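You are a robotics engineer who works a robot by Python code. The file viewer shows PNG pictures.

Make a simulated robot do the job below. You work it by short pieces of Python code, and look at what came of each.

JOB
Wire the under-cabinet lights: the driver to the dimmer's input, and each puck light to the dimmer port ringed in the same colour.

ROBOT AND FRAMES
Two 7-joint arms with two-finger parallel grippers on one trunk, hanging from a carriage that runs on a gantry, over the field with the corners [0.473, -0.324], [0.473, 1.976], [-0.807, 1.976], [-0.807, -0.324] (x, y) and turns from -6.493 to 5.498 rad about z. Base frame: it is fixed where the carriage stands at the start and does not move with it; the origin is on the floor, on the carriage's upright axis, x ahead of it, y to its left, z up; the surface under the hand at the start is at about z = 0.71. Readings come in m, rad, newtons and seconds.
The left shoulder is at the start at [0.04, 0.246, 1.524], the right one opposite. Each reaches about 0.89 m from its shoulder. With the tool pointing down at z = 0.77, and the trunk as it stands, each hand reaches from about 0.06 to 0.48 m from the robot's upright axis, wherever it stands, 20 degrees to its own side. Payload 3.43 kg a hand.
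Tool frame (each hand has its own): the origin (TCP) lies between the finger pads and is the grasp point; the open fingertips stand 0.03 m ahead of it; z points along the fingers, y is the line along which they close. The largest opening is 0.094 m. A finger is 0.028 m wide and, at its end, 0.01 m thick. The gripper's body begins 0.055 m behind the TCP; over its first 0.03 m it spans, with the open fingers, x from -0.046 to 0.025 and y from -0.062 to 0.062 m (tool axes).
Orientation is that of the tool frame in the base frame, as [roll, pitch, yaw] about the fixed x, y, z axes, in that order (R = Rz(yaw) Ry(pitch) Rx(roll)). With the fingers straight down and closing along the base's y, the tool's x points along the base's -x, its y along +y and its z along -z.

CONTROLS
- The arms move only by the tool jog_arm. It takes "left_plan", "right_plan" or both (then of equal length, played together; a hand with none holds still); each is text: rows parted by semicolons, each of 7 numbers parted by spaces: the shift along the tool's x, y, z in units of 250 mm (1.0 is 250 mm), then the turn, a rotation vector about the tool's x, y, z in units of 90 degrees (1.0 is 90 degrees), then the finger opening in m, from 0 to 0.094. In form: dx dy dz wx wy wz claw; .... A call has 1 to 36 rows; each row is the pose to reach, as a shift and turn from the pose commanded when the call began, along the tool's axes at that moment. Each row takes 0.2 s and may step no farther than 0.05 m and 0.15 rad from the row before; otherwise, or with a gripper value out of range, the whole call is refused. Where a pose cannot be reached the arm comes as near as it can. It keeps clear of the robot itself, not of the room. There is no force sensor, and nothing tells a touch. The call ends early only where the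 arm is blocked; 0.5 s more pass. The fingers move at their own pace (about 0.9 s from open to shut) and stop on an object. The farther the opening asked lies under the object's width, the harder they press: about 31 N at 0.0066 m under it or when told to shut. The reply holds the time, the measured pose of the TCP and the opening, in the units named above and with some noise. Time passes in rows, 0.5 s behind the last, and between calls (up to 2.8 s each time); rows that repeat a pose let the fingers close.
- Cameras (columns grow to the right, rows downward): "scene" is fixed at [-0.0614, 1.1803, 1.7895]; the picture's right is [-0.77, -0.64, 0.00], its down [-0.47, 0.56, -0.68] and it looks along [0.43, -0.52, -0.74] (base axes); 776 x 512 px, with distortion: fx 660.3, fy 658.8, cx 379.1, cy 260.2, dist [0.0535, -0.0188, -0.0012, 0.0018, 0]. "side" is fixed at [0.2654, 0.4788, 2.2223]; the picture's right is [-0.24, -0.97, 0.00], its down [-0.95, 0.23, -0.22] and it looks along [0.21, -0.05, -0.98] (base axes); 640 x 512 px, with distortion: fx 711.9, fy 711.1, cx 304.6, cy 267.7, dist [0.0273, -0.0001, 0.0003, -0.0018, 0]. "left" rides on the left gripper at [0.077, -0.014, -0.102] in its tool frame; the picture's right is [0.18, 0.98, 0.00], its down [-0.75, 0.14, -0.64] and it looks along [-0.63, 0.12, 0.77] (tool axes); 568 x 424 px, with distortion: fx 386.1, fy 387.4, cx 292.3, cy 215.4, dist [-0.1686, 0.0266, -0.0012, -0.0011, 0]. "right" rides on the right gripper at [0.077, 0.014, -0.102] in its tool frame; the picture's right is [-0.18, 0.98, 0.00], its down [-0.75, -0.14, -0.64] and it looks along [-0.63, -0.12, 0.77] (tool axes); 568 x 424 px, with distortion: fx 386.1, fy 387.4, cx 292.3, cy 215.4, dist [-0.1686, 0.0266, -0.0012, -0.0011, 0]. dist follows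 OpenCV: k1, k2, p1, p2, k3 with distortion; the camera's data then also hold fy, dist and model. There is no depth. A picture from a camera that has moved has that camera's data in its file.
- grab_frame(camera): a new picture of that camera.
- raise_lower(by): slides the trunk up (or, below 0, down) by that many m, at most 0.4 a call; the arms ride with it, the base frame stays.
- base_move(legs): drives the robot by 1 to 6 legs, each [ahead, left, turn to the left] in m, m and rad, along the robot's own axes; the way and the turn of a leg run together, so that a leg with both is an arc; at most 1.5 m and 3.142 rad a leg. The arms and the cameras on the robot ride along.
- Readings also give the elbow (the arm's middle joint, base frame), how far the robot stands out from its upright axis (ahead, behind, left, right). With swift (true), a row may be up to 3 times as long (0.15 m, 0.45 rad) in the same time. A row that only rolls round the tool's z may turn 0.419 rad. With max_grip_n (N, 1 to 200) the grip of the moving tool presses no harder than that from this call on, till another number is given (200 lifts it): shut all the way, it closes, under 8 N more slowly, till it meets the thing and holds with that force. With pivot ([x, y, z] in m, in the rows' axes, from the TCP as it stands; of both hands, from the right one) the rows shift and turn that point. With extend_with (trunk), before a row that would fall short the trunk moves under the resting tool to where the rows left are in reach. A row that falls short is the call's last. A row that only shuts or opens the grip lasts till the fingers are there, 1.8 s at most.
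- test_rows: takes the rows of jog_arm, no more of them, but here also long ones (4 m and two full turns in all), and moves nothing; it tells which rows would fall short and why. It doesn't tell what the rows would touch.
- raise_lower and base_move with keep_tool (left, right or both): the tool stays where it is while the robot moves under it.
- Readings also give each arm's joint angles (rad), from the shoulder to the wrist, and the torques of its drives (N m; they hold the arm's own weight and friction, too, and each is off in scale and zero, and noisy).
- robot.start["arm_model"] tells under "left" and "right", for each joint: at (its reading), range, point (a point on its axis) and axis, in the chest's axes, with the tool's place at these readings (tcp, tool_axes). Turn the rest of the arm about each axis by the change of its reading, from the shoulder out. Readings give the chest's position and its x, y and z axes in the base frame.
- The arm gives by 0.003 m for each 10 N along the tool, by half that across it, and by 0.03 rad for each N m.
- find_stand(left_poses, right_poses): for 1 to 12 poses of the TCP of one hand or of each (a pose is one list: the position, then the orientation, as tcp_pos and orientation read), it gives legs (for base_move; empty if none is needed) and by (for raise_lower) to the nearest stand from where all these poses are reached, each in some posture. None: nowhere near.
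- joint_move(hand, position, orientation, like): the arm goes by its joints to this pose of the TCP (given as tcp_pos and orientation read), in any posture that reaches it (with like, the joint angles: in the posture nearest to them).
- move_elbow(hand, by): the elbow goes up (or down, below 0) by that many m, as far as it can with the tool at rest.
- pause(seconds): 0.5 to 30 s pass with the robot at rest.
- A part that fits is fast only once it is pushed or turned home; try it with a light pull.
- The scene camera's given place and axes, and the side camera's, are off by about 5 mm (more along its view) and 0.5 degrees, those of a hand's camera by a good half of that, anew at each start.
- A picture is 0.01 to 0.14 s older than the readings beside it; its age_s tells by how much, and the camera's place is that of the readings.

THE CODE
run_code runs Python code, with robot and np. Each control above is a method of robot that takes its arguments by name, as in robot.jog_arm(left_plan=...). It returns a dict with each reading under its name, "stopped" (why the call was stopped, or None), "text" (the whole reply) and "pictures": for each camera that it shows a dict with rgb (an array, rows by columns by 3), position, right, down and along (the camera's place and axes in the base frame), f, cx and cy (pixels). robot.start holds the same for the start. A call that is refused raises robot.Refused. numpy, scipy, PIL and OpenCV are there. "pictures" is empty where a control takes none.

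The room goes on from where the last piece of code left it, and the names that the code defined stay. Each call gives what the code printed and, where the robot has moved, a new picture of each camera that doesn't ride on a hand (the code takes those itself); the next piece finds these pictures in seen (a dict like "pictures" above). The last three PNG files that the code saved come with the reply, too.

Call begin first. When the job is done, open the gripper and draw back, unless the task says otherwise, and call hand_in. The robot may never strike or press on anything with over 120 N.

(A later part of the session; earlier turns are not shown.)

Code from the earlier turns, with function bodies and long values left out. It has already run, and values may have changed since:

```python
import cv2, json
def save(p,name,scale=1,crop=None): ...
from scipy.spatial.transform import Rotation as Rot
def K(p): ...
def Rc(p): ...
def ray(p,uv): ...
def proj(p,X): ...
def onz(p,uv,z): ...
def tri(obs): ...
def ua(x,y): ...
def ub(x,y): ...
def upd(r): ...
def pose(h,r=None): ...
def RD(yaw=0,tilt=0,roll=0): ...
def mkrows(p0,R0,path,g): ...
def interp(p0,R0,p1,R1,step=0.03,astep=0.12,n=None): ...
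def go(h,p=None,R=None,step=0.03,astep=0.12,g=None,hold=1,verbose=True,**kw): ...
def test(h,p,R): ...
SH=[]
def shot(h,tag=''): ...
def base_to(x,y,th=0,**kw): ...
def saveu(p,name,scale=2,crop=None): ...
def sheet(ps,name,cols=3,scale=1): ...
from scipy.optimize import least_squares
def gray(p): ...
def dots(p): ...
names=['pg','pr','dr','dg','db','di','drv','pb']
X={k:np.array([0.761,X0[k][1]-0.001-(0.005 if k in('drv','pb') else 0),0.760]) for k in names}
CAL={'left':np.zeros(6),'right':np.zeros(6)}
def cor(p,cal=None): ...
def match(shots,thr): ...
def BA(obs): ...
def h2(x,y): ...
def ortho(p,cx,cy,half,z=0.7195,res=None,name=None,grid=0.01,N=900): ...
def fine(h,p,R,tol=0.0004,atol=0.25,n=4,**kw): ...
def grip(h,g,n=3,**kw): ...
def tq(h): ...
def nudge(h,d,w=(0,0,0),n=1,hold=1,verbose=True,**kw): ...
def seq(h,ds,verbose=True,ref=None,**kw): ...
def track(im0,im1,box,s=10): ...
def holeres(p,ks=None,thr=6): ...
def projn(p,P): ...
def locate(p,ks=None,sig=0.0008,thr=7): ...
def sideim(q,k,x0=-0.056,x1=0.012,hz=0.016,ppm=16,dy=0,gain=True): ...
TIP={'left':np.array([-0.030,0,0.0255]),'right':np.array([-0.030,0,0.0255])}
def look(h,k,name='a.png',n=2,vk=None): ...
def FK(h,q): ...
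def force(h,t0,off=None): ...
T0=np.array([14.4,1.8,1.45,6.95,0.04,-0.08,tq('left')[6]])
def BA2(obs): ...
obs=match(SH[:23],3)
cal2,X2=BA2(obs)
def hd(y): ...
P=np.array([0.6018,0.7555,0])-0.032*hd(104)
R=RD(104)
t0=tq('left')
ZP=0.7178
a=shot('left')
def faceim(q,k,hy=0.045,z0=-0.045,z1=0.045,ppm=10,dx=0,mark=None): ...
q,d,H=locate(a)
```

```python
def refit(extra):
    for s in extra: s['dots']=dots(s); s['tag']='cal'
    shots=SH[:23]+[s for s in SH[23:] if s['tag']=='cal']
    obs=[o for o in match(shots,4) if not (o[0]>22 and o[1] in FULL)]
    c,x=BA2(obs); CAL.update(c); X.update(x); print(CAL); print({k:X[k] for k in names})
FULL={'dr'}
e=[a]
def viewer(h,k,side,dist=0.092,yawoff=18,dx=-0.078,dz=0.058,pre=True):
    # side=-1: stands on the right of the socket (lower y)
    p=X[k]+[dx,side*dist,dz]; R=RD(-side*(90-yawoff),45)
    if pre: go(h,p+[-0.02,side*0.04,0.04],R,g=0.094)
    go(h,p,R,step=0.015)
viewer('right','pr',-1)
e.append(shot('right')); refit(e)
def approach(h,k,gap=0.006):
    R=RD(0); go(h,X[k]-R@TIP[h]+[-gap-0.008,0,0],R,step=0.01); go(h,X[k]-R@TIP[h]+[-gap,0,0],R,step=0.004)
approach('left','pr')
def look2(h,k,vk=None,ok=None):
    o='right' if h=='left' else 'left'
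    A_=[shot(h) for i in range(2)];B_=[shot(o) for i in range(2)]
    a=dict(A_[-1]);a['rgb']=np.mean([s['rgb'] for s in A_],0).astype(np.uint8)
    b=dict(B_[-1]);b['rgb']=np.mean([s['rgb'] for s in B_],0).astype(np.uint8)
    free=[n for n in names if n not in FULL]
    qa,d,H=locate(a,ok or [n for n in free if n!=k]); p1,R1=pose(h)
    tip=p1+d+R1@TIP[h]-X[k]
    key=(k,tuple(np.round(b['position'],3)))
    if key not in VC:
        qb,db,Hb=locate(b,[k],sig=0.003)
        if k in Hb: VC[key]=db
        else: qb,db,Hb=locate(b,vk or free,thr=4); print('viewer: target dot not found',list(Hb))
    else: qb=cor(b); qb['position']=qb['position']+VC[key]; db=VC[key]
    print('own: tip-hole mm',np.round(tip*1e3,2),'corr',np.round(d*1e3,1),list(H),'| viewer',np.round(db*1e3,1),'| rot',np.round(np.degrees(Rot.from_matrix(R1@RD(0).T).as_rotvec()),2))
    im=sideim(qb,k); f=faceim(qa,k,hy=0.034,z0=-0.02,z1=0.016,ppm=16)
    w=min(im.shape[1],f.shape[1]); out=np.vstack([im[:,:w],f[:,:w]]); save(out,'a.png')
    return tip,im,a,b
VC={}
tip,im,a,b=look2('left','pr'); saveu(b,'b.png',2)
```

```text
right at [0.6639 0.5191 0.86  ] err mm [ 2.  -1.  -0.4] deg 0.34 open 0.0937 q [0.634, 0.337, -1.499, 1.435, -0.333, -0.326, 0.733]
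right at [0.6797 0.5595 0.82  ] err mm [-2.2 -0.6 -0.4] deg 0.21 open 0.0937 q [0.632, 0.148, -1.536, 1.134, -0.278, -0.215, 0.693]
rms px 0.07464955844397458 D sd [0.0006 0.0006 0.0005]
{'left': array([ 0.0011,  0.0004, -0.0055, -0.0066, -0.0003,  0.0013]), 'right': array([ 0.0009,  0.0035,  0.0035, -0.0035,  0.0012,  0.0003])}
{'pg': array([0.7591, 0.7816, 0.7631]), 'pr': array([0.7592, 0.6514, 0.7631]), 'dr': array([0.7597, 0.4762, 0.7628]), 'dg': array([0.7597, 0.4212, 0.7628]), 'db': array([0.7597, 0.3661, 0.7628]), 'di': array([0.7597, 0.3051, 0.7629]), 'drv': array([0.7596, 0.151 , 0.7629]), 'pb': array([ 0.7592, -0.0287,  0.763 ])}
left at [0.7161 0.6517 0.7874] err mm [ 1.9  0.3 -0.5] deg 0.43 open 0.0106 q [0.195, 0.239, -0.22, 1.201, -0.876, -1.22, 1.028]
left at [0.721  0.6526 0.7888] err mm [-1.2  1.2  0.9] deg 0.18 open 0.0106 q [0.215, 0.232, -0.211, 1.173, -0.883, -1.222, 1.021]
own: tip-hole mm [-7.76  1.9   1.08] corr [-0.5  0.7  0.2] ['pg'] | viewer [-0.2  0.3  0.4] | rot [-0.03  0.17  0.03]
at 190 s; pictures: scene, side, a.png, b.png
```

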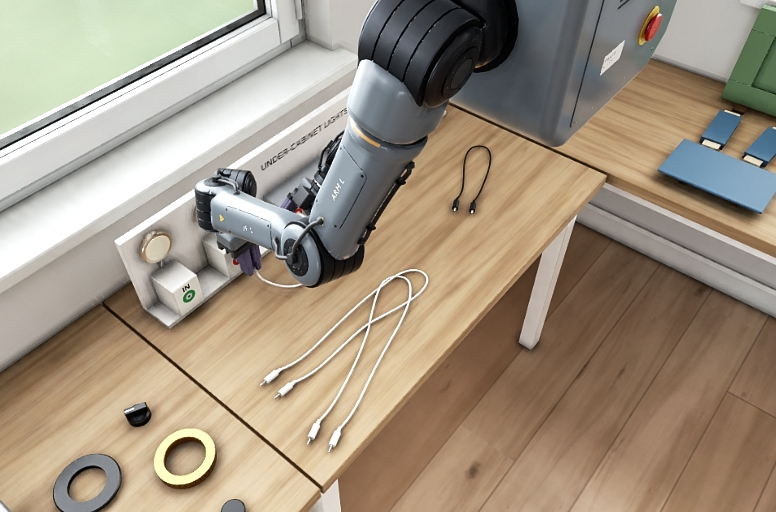

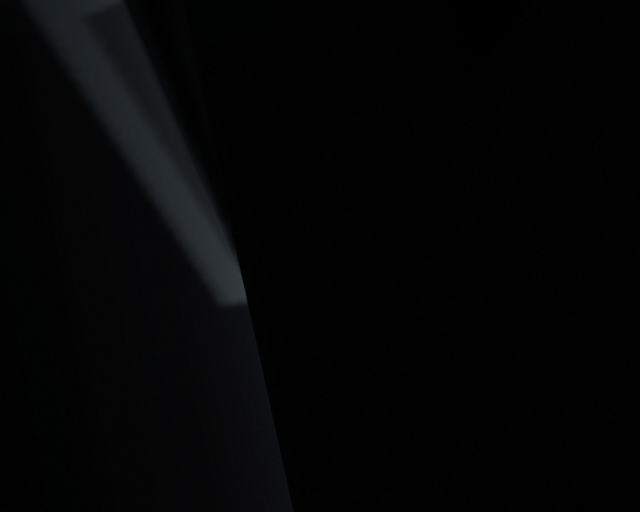

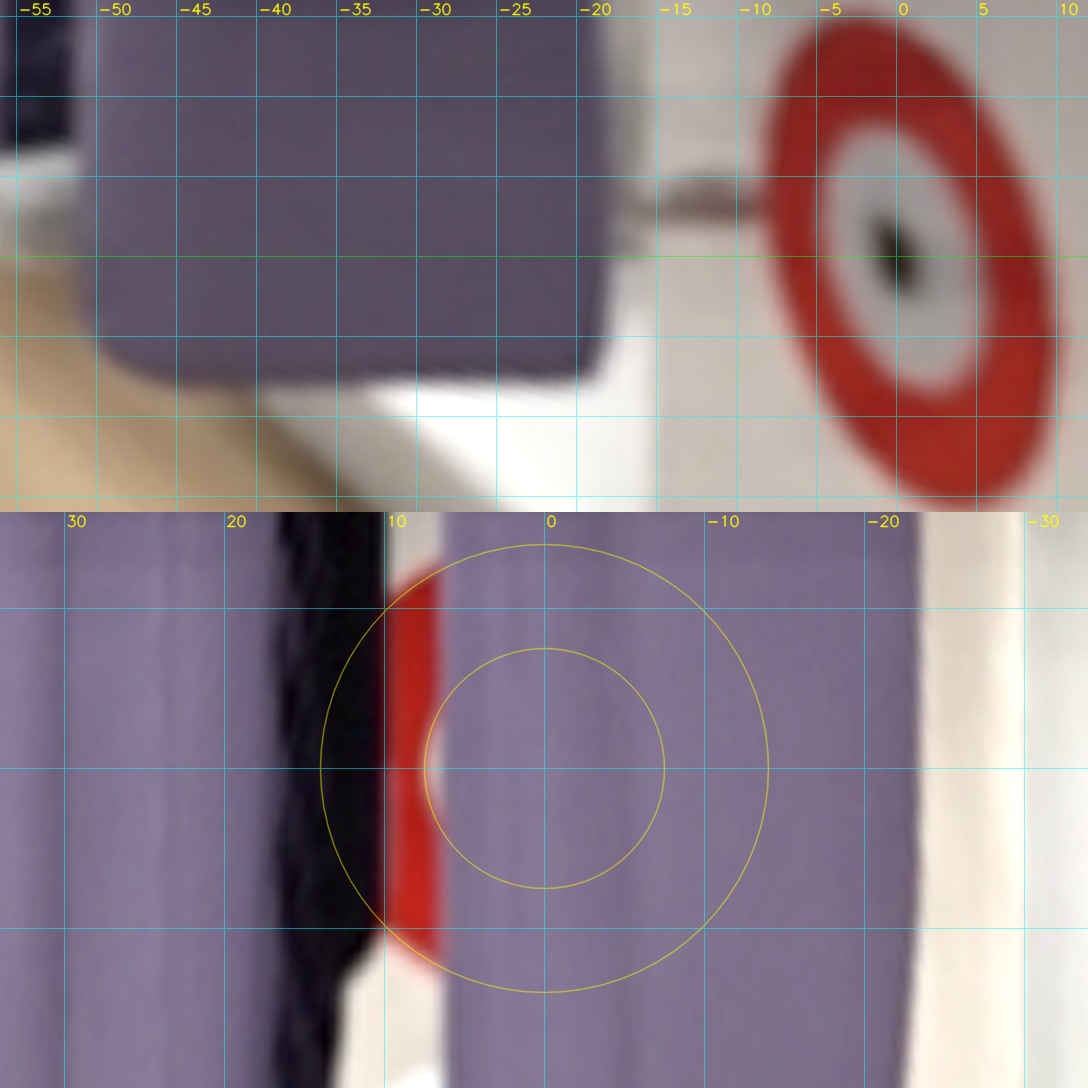

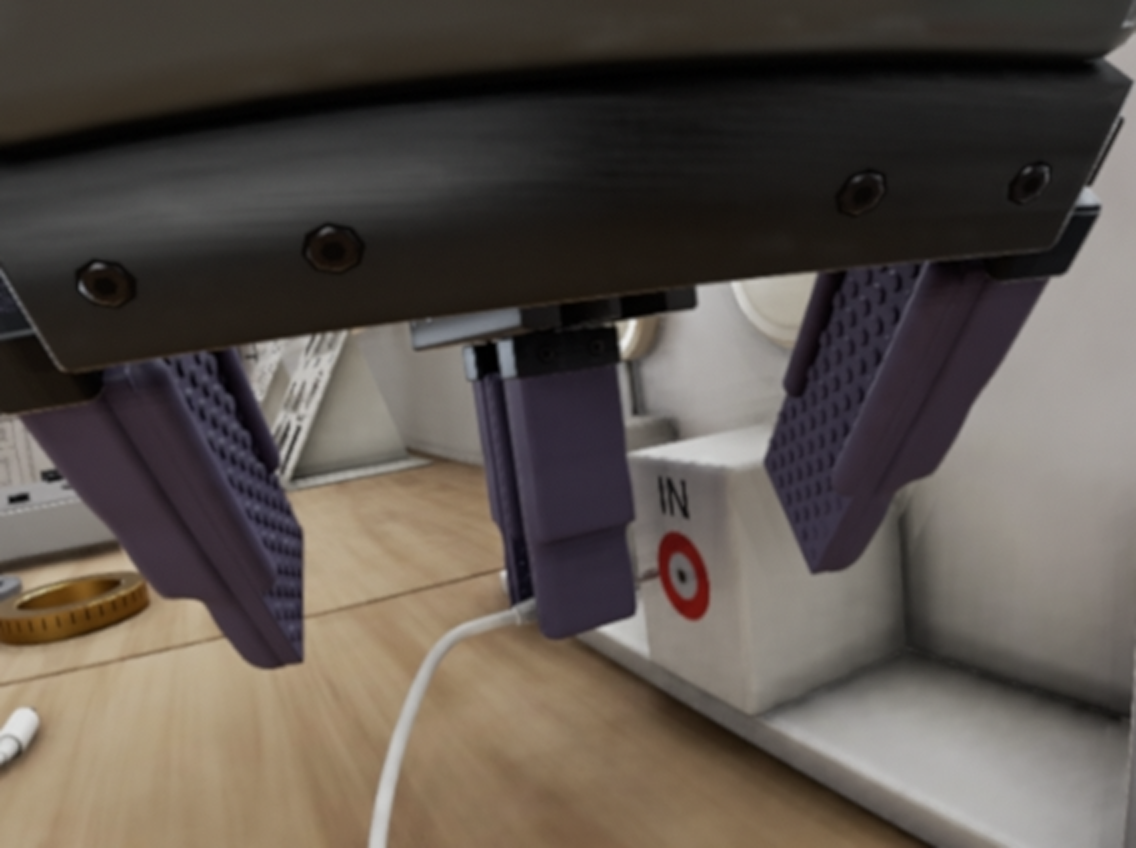

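```python
TIP['left']=np.array([-0.0315,0,0.0232])
nudge('left',[0.004,-0.0019,-0.003],n=3)
tip,im,a,b=look2('left','pr')
```

```text
cmd [ 4.  -1.9 -3. ] got [ 2.9 -3.6 -3.6] rot [0. 0. 0.] at [0.7239 0.649  0.7852] tq [13.94  2.54  1.4   7.21  0.08 -0.03]
own: tip-hole mm [-4.72 -1.31 -0.79] corr [-0.9  1.   0.4] ['pg'] | viewer [-0.2  0.3  0.4] | rot [-0.03  0.17  0.03]
at 191 s; pictures: scene, side, a.png
```

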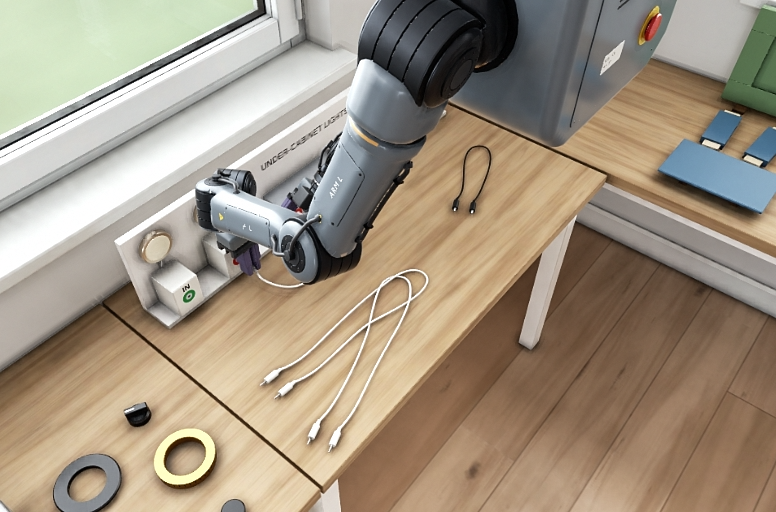

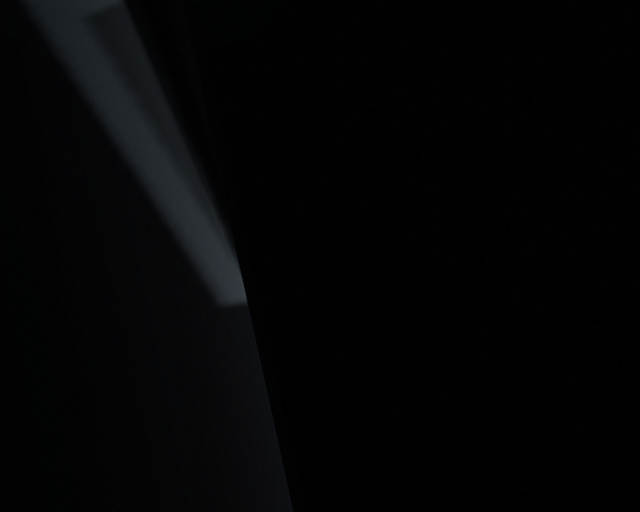

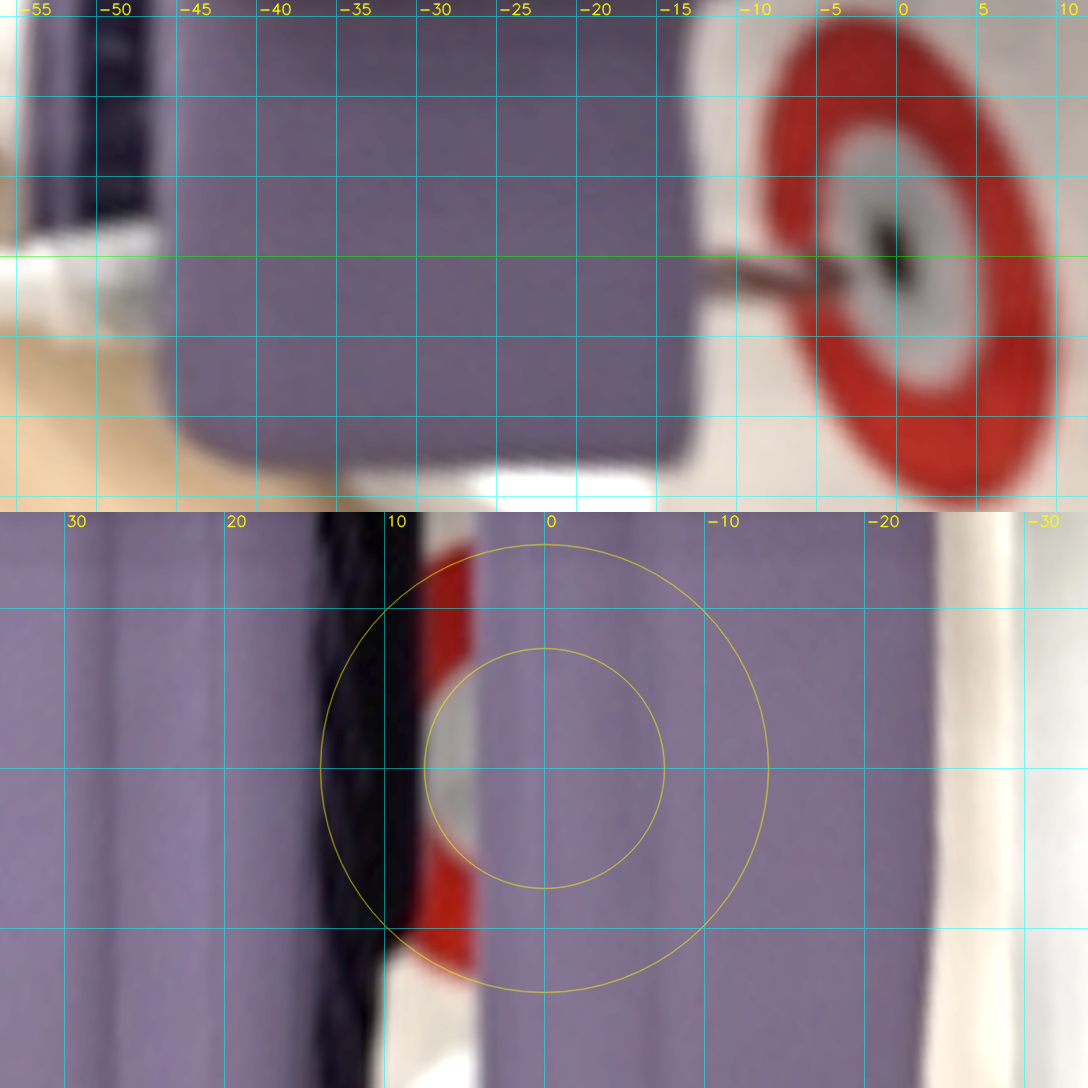

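```python
nudge('left',[0.002,0.0012,0.0007],n=2)
tip,im,a,b=look2('left','pr')
```

```text
cmd [2.  1.2 0.7] got [3.4 2.9 0.1] rot [0. 0. 0.] at [0.7273 0.6519 0.7853] tq [13.96  2.04  1.31  7.19  0.06 -0.09]
own: tip-hole mm [-1.24  1.08 -1.17] corr [-0.8  0.5 -0.1] ['pg'] | viewer [-0.2  0.3  0.4] | rot [-0.03  0.17  0.03]
at 192 s; pictures: scene, side, a.png
```

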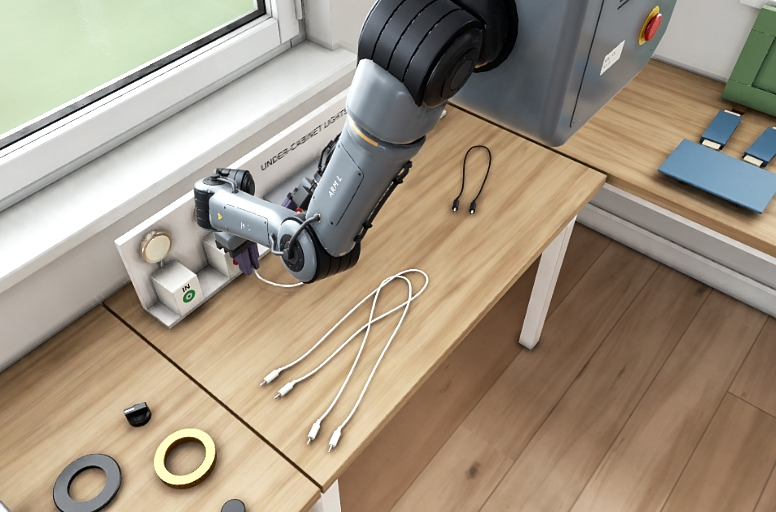

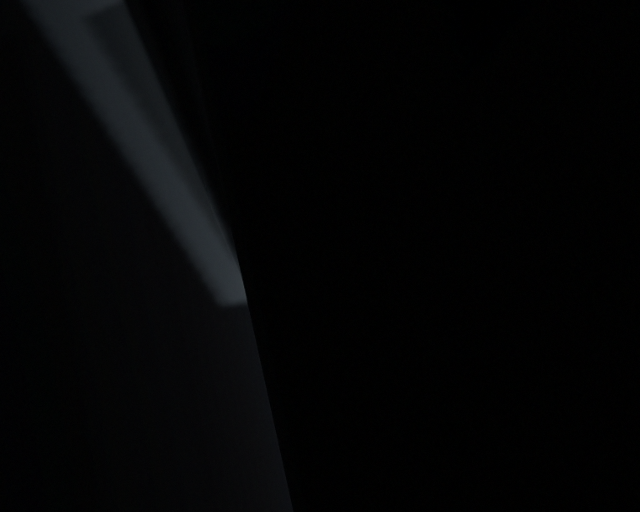

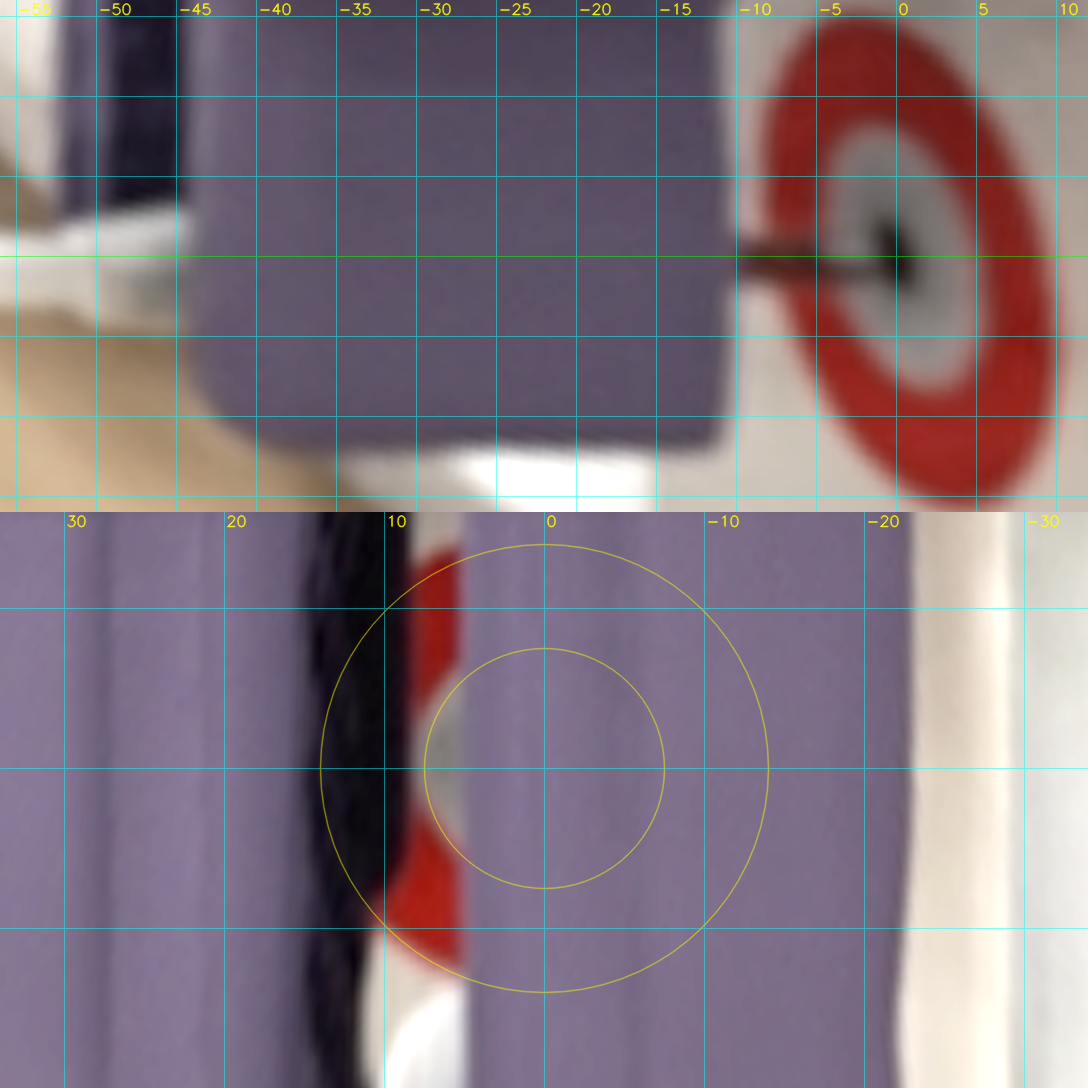

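```python
def depth(h,k):
    p,R=pose(h); return (p+R@TIP[h]-X[k])*1e3
def push(h,k,full=14,fmax=22,t0=None):
    global T0,PUSHED
    if t0 is None:
        T0=np.mean([tq(h)]+[np.array(upd(robot.pause(seconds=0.5))[h+'_joint torques']) for i in range(2)],0); PUSHED=0
    for i in range(18):
        nudge(h,[0.002,0,0],n=2,verbose=False); PUSHED+=2; F=force(h,T0); d=depth(h,k); print(PUSHED,'depth',np.round(d,1),'F',np.round(F,1))
        if d[0]<2.5 and F[0]>6: print('BLOCKED at face'); return False
        if d[0]>full-1.5 and F[0]>14: return True
        if F[0]>fmax: print('high force'); return False
    return False
def release(h,k,pull=-3.0):
    for i in range(10):
        nudge(h,[-0.002 if force(h,T0)[0]>2 else -0.001,0,0],n=2,verbose=False); F=force(h,T0); d=depth(h,k); print('ease',np.round(d,1),np.round(F,1))
        if F[0]<pull: break
    held=F[0]<pull
    nudge(h,[0.006,0,0],n=3,verbose=False); print('re-press',force(h,T0),depth(h,k))
    nudge(h,[-0.004,0,0],n=2,verbose=False); print(force(h,T0))
    grip(h,0.034)
    nudge(h,[-0.004,0,0.0],n=1,verbose=False); nudge(h,[-0.004,0,0.05],n=5,verbose=False)
    FULL.add(k); print('held in pull:',held)
ok=push('left','pr'); print(ok)
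tip,im,a,b=look2('left','pr')
```

```text
2 depth [ 0.9 -0.9  0. ] F [ 0.2 -0.1 -0. ]
4 depth [ 3.4 -0.5 -1. ] F [ 0.8 -0.2 -0.5]
6 depth [ 4.9 -0.1 -0.8] F [ 2.7  0.9 -1.7]
8 depth [ 5.  -1.2  0.2] F [ 3.9  1.2 -2.2]
10 depth [ 7.2 -0.7 -0.7] F [ 3.3  0.7 -2.5]
12 depth [ 8.1 -0.5  0. ] F [ 5.6  1.9 -3.7]
14 depth [ 9.   0.2 -1.2] F [ 8.3  1.3 -4.8]
16 depth [ 9.2 -1.  -1.2] F [11.   1.8 -7.1]
18 depth [ 9.7 -1.1 -1.2] F [12.1  1.1 -7.2]
20 depth [13.5 -0.7 -0.3] F [ 9.4  0.3 -3.8]
22 depth [13.8 -0.7 -0.3] F [11.8  0.7 -6.1]
24 depth [13.8 -0.7 -0.5] F [16.1  1.4 -9.8]
True
viewer: target dot not found []
own: tip-hole mm [14.3  -0.64 -0.11] corr [0.5 0.1 0.4] ['pg'] | viewer [0. 0. 0.] | rot [ 0.03  0.97 -0.09]
at 201 s; pictures: scene, side, a.png
```

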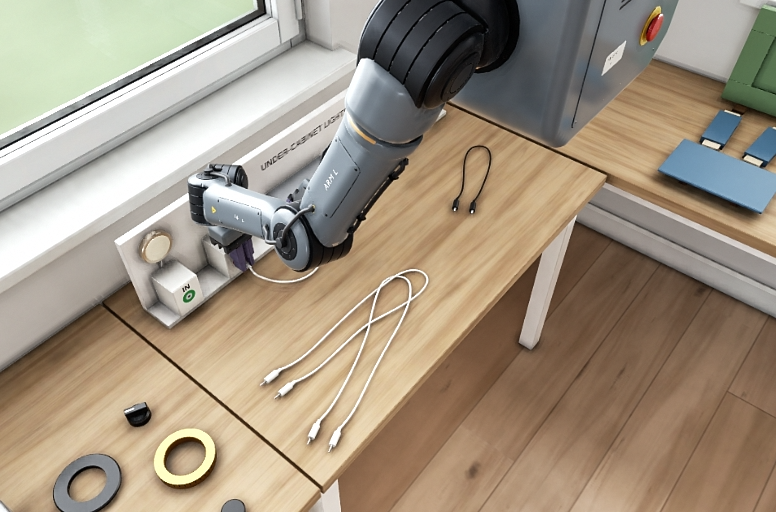

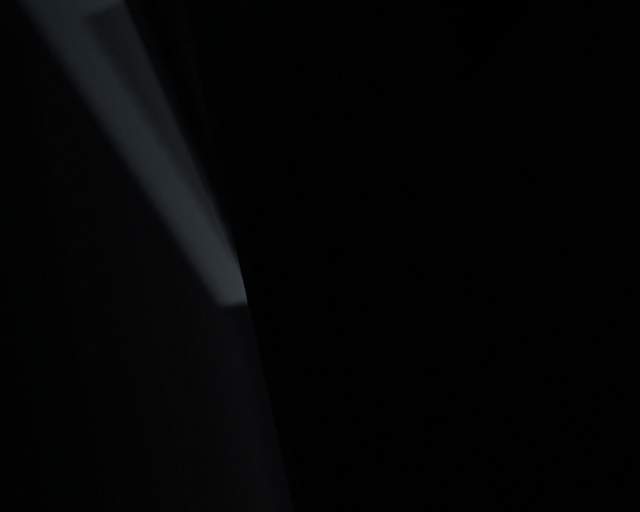

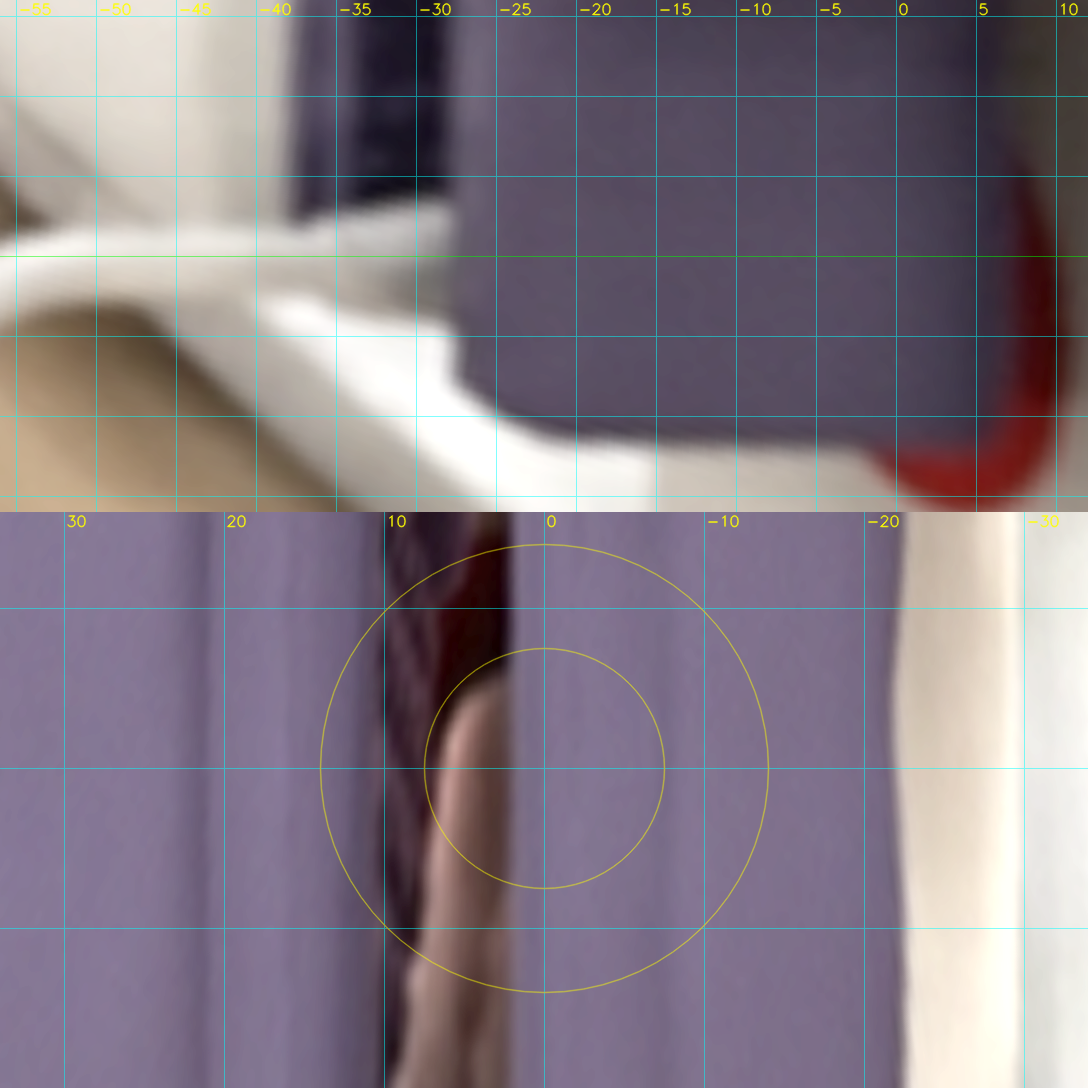

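```python
release('left','pr')
tip,im,a,b=look2('left','pr'); saveu(b,'b.png',2)
```

```text
ease [13.9 -0.7 -0.5] [14.5  1.2 -9.2]
ease [13.9 -0.8 -0.5] [ 8.8  0.5 -3.4]
ease [13.8 -0.7 -0.4] [ 4.9  0.7 -2.6]
ease [13.9 -0.7 -0.4] [1.4 1.1 1.7]
ease [13.9 -0.7 -0.4] [0.7 1.2 3.1]
ease [13.8 -0.6 -0.3] [-1.8  1.3  4.1]
ease [13.8 -0.6 -0.3] [-3.2  0.7  4.9]
re-press [5.2925 1.2152 0.6658] [13.7995 -0.6876 -0.3911]
[-0.2591  1.4201 -0.0547]
left opening 0.0337 [0.7424 0.6511 0.786 ]
held in pull: True
viewer: target dot not found []
own: tip-hole mm [ 6.39  0.63 49.2 ] corr [-0.3  0.9  0.6] ['pg'] | viewer [0. 0. 0.] | rot [0.03 0.23 0.26]
at 211 s; pictures: scene, side, a.png, b.png
```

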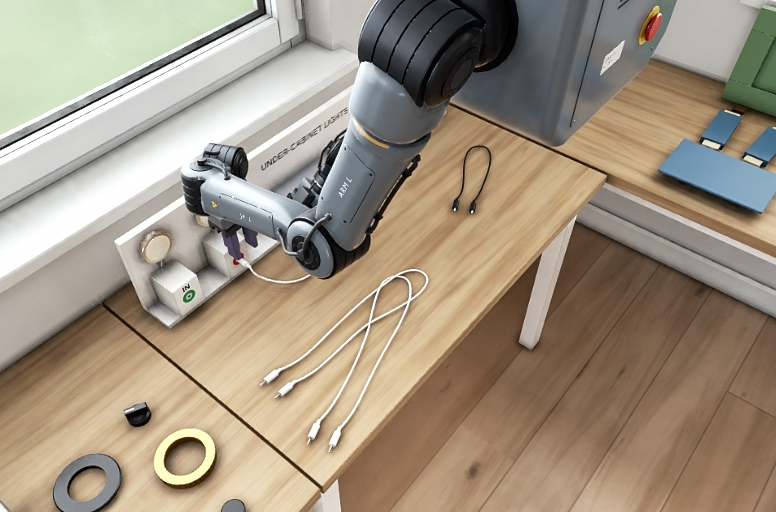

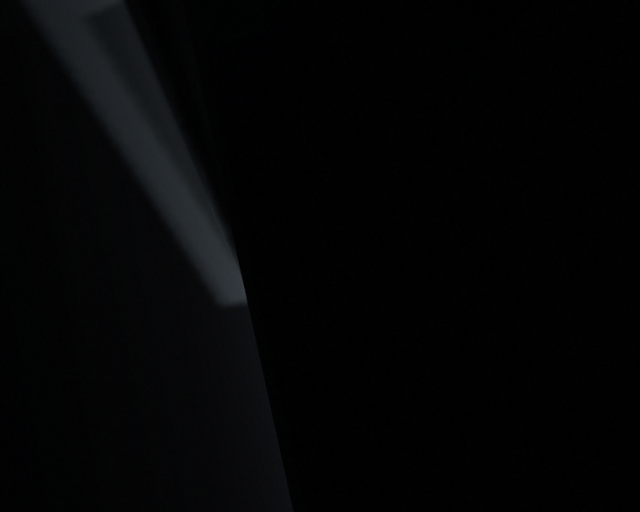

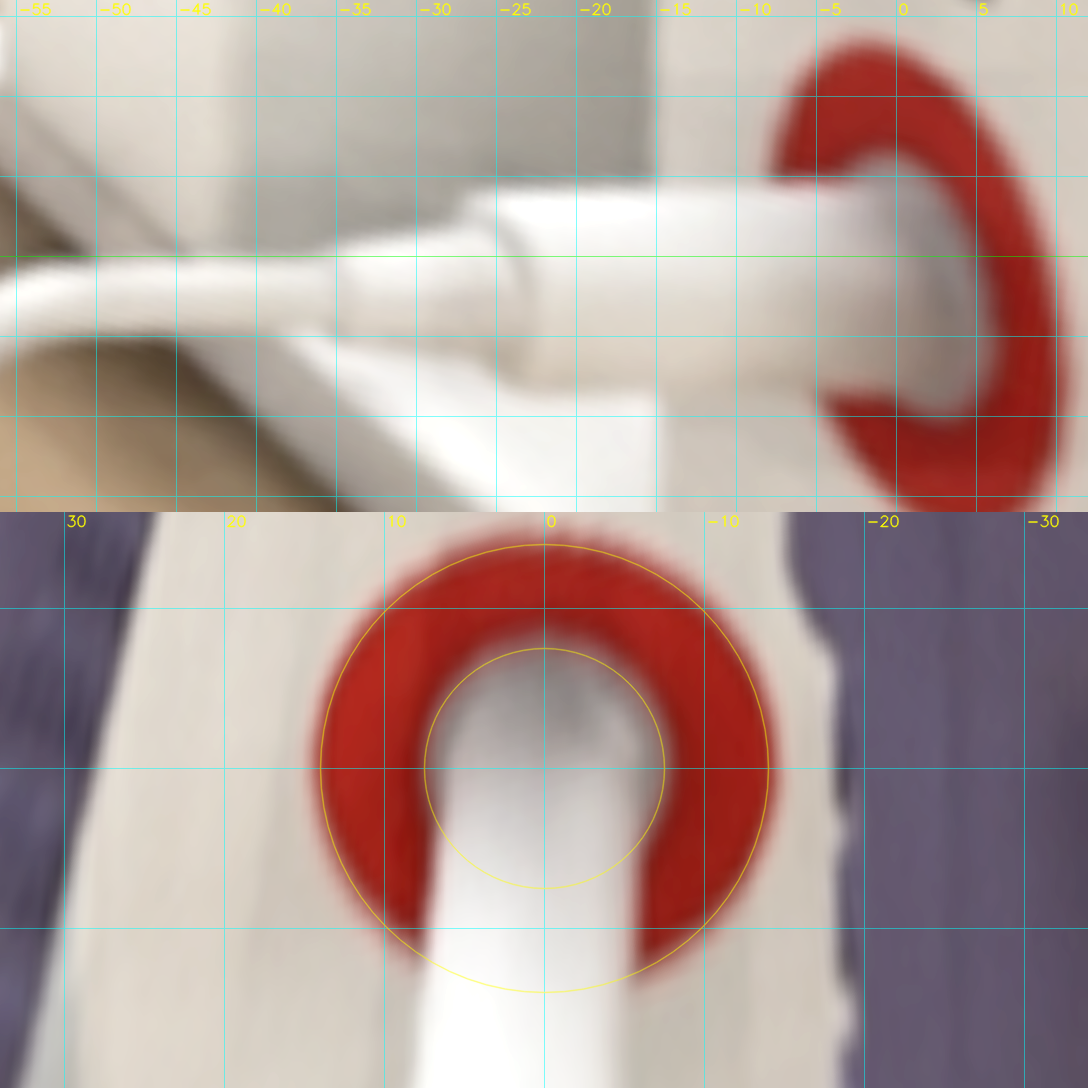

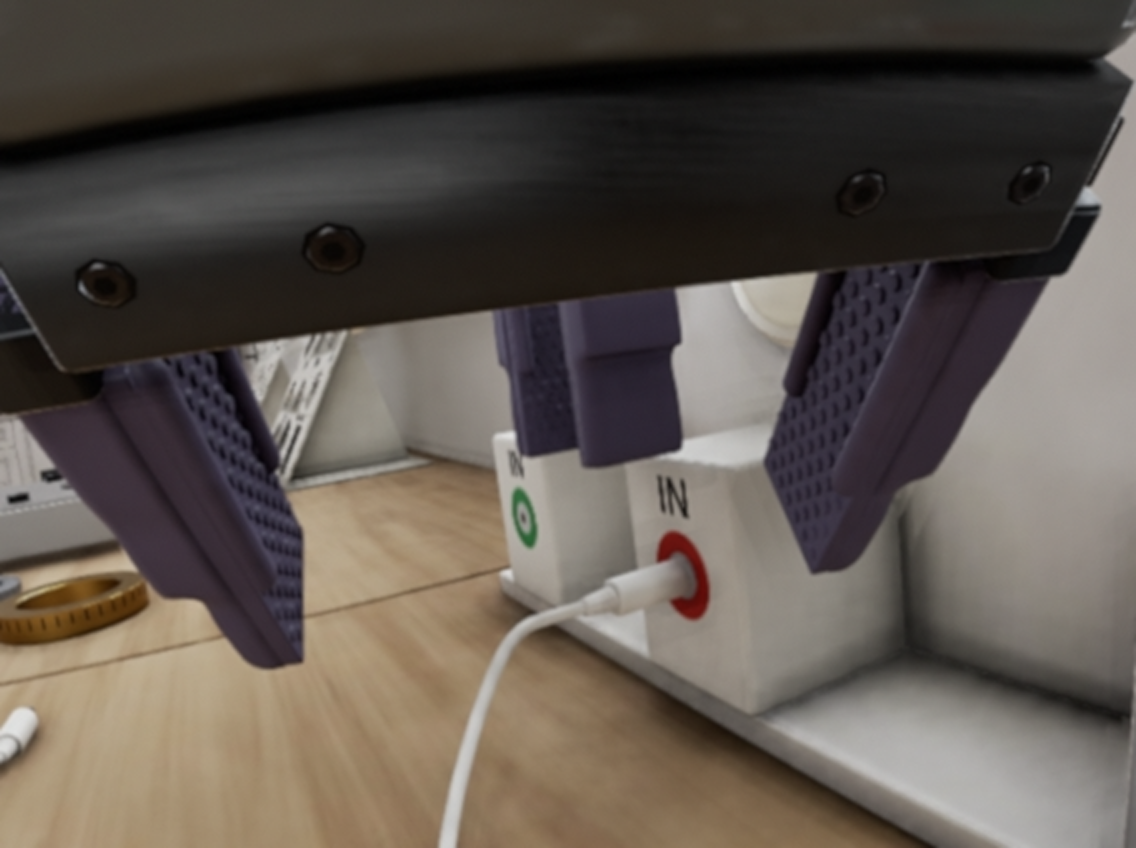

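```python
go('right',[0.62,0.42,0.89],RD(72,45))
go('left',[0.62,0.70,0.92],RD(0,10))
go('right',[0.56,0.24,0.88],RD(90,10))
base_to(0.25,0.38)
go('right',[0.53,0.19,0.80],RD(114,-10)); a=shot('right'); save(a,'b.png',2)
ortho(cor(a),0.52,0.19,0.05,z=0.7185,name='a.png')
go('right',[0.52,0.15,0.80],RD(95,10)); b=shot('right');ortho(cor(b),0.52,0.19,0.05,z=0.7185,name='c.png')
```

```text
right at [0.6201 0.4213 0.8908] err mm [0.1 1.3 0.8] deg 0.32 open 0.0937 q [0.592, 0.667, -1.504, 1.778, -0.297, -0.342, 0.723]
left at [0.6184 0.7008 0.9205] err mm [-1.6  0.8  0.5] deg 0.28 open 0.0337 q [-0.333, -0.11, 0.206, 2.068, -0.18, -1.55, -0.052]
right at [0.5614 0.2393 0.8819] err mm [ 1.4 -0.7  1.9] deg 0.12 open 0.0937 q [0.808, 0.873, -1.613, 1.96, -0.942, -0.559, 0.831]
base [0.2489, 0.38, -0.001] [0.5954 0.6652 0.9214] [0.5395 0.2032 0.8814]
right at [0.5287 0.1892 0.7993] err mm [-1.3 -0.8 -0.7] deg 0.32 open 0.0937 q [0.789, 0.599, -1.792, 1.681, -1.026, -0.845, 0.581]
right at [0.5198 0.1505 0.7992] err mm [-0.2  0.5 -0.8] deg 0.30 open 0.0937 q [0.735, 0.902, -1.742, 1.749, -0.66, -0.457, 0.483]
at 223 s; pictures: scene, side, b.png, a.png, c.png
```

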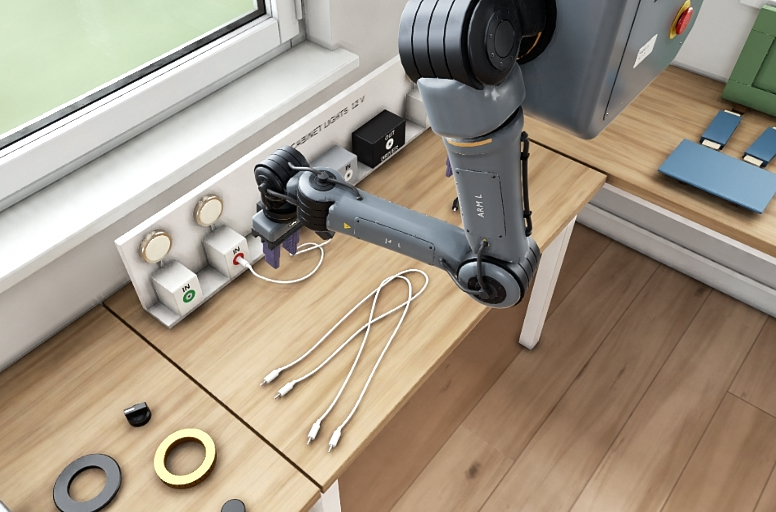

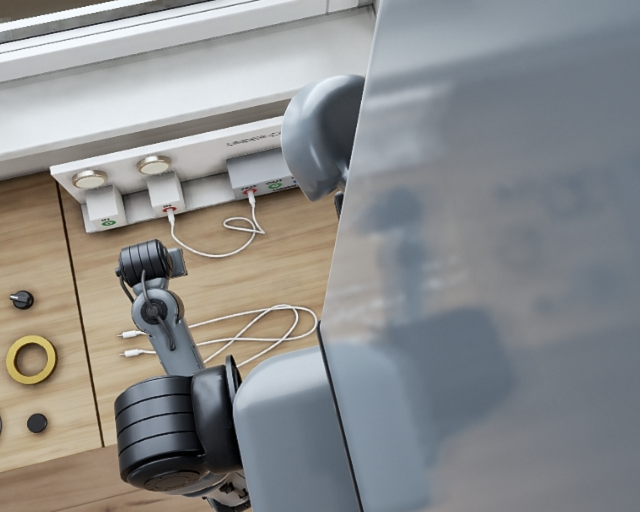

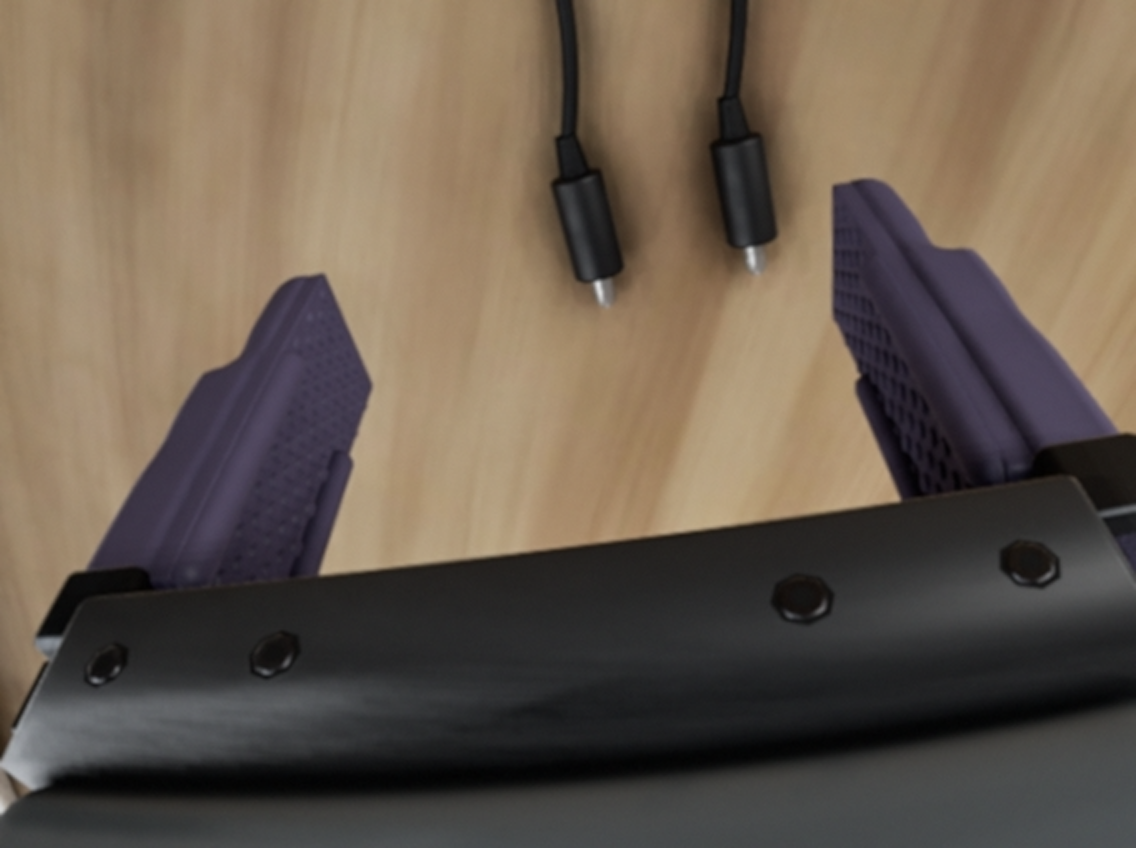

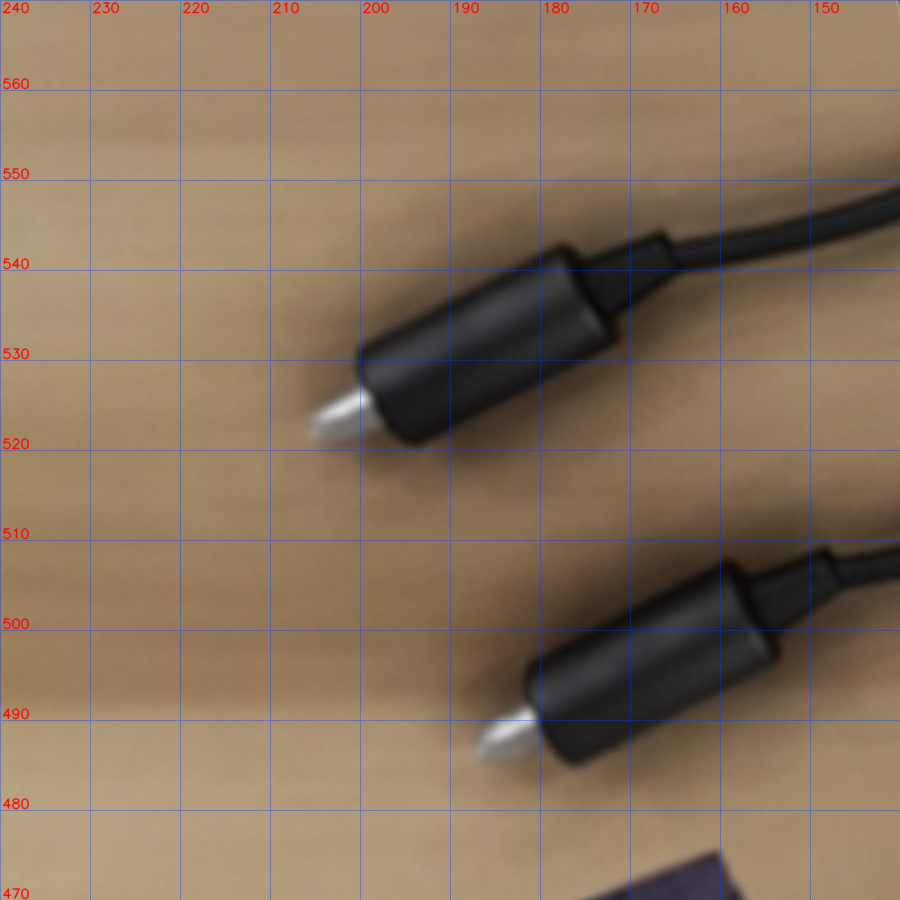

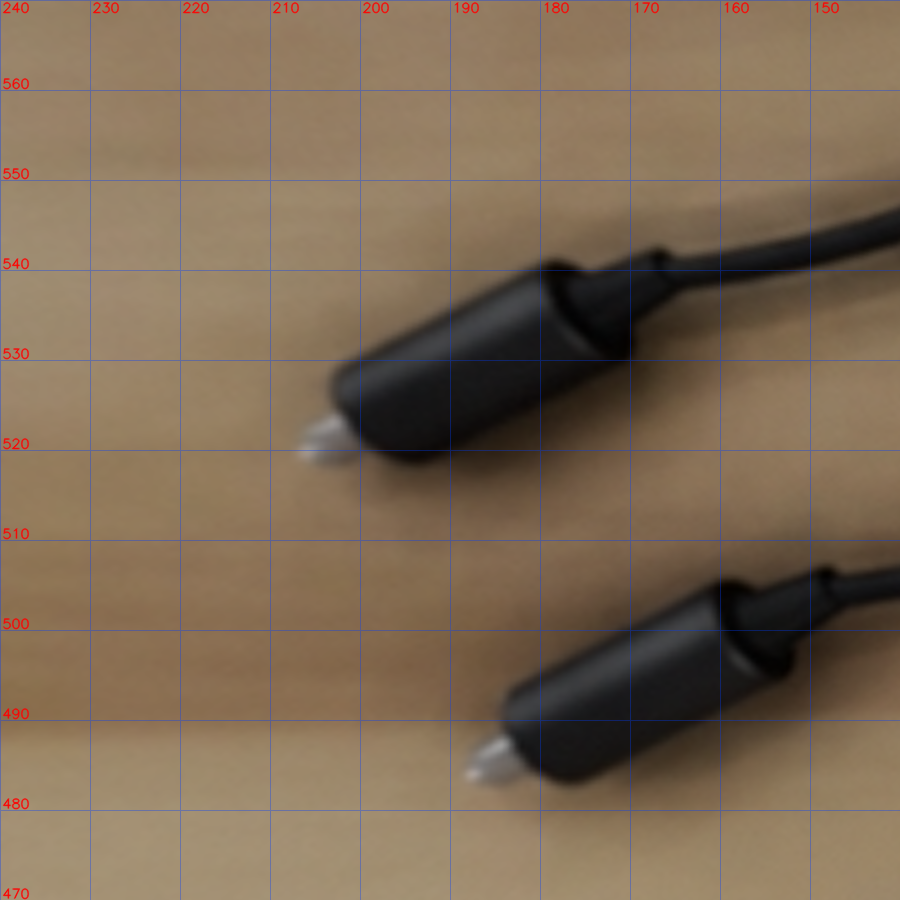

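```python
def toolim(p,z=0.0245,ppm=10,name=None):
    """own camera picture mapped on the plane through the plug axis, in tool axes (up = -x)"""
    q=cor(p); t,R=p['tcp']
    xs=np.arange(-0.045,0.04,1e-3/ppm); ys=np.arange(0.03,-0.03,-1e-3/ppm)
    XX,YY=np.meshgrid(xs,ys,indexing='ij'); P=t+np.c_[XX.ravel(),YY.ravel(),np.full(XX.size,z)]@R.T
    u,v=projn(q,P); im=cv2.remap(q['rgb'],u.reshape(XX.shape).astype(np.float32),v.reshape(XX.shape).astype(np.float32),cv2.INTER_CUBIC)
    im=np.clip(255*(im/np.percentile(im,99))**0.8,0,255).astype(np.uint8); ov=im.copy()
    for g in range(-40,40,10):
        cv2.line(ov,(0,(g+45)*ppm),(im.shape[1],(g+45)*ppm),(0,255,255),1)
        for I in(im,ov): cv2.putText(I,str(g),(2,(g+45)*ppm-2),0,0.5,(255,255,0),1,cv2.LINE_AA)
    for g in(-6,0,6): cv2.line(ov,((30-g)*ppm,0),((30-g)*ppm,im.shape[0]),(0,255,0),1)
    cv2.line(ov,(0,31*ppm),(im.shape[1],31*ppm),(255,0,0),1)
    im=cv2.addWeighted(ov,0.5,im,0.5,0)
    if name: save(im,name)
    return im
def pregrasp(h,tip,yaw,back,z=0.7432,g=0.032):
    P=np.array([tip[0],tip[1],0])-back*hd(yaw); P[2]=z; R=RD(yaw)
    go(h,P+[0,0,0.035],R,g=g); go(h,P+[0,0,0.012],R,step=0.01); t0=tq(h); go(h,P,R,step=0.003)
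    print('F',force(h,t0,np.array([0,0,0.03])))
    a=shot(h); toolim(a,z=pose(h)[0][2]-ZP,name='a.png'); return P,R
P,R=pregrasp('right',(0.5212,0.206),116,0.028)
```

```text
right at [0.5339 0.1818 0.7791] err mm [0.4 1.  0.9] deg 0.31 open 0.0315 q [0.789, 0.686, -1.813, 1.635, -0.794, -0.623, 0.309]
right at [0.5338 0.1788 0.7547] err mm [ 0.3 -2.  -0.5] deg 0.28 open 0.0315 q [0.757, 0.656, -1.827, 1.552, -0.73, -0.6, 0.253]
right at [0.5336 0.1831 0.7437] err mm [0.1 2.3 0.5] deg 0.24 open 0.0315 q [0.742, 0.627, -1.827, 1.504, -0.719, -0.59, 0.248]
F [ 0.1789 -0.3204 -0.0815]
at 226 s; pictures: scene, side, a.png
```

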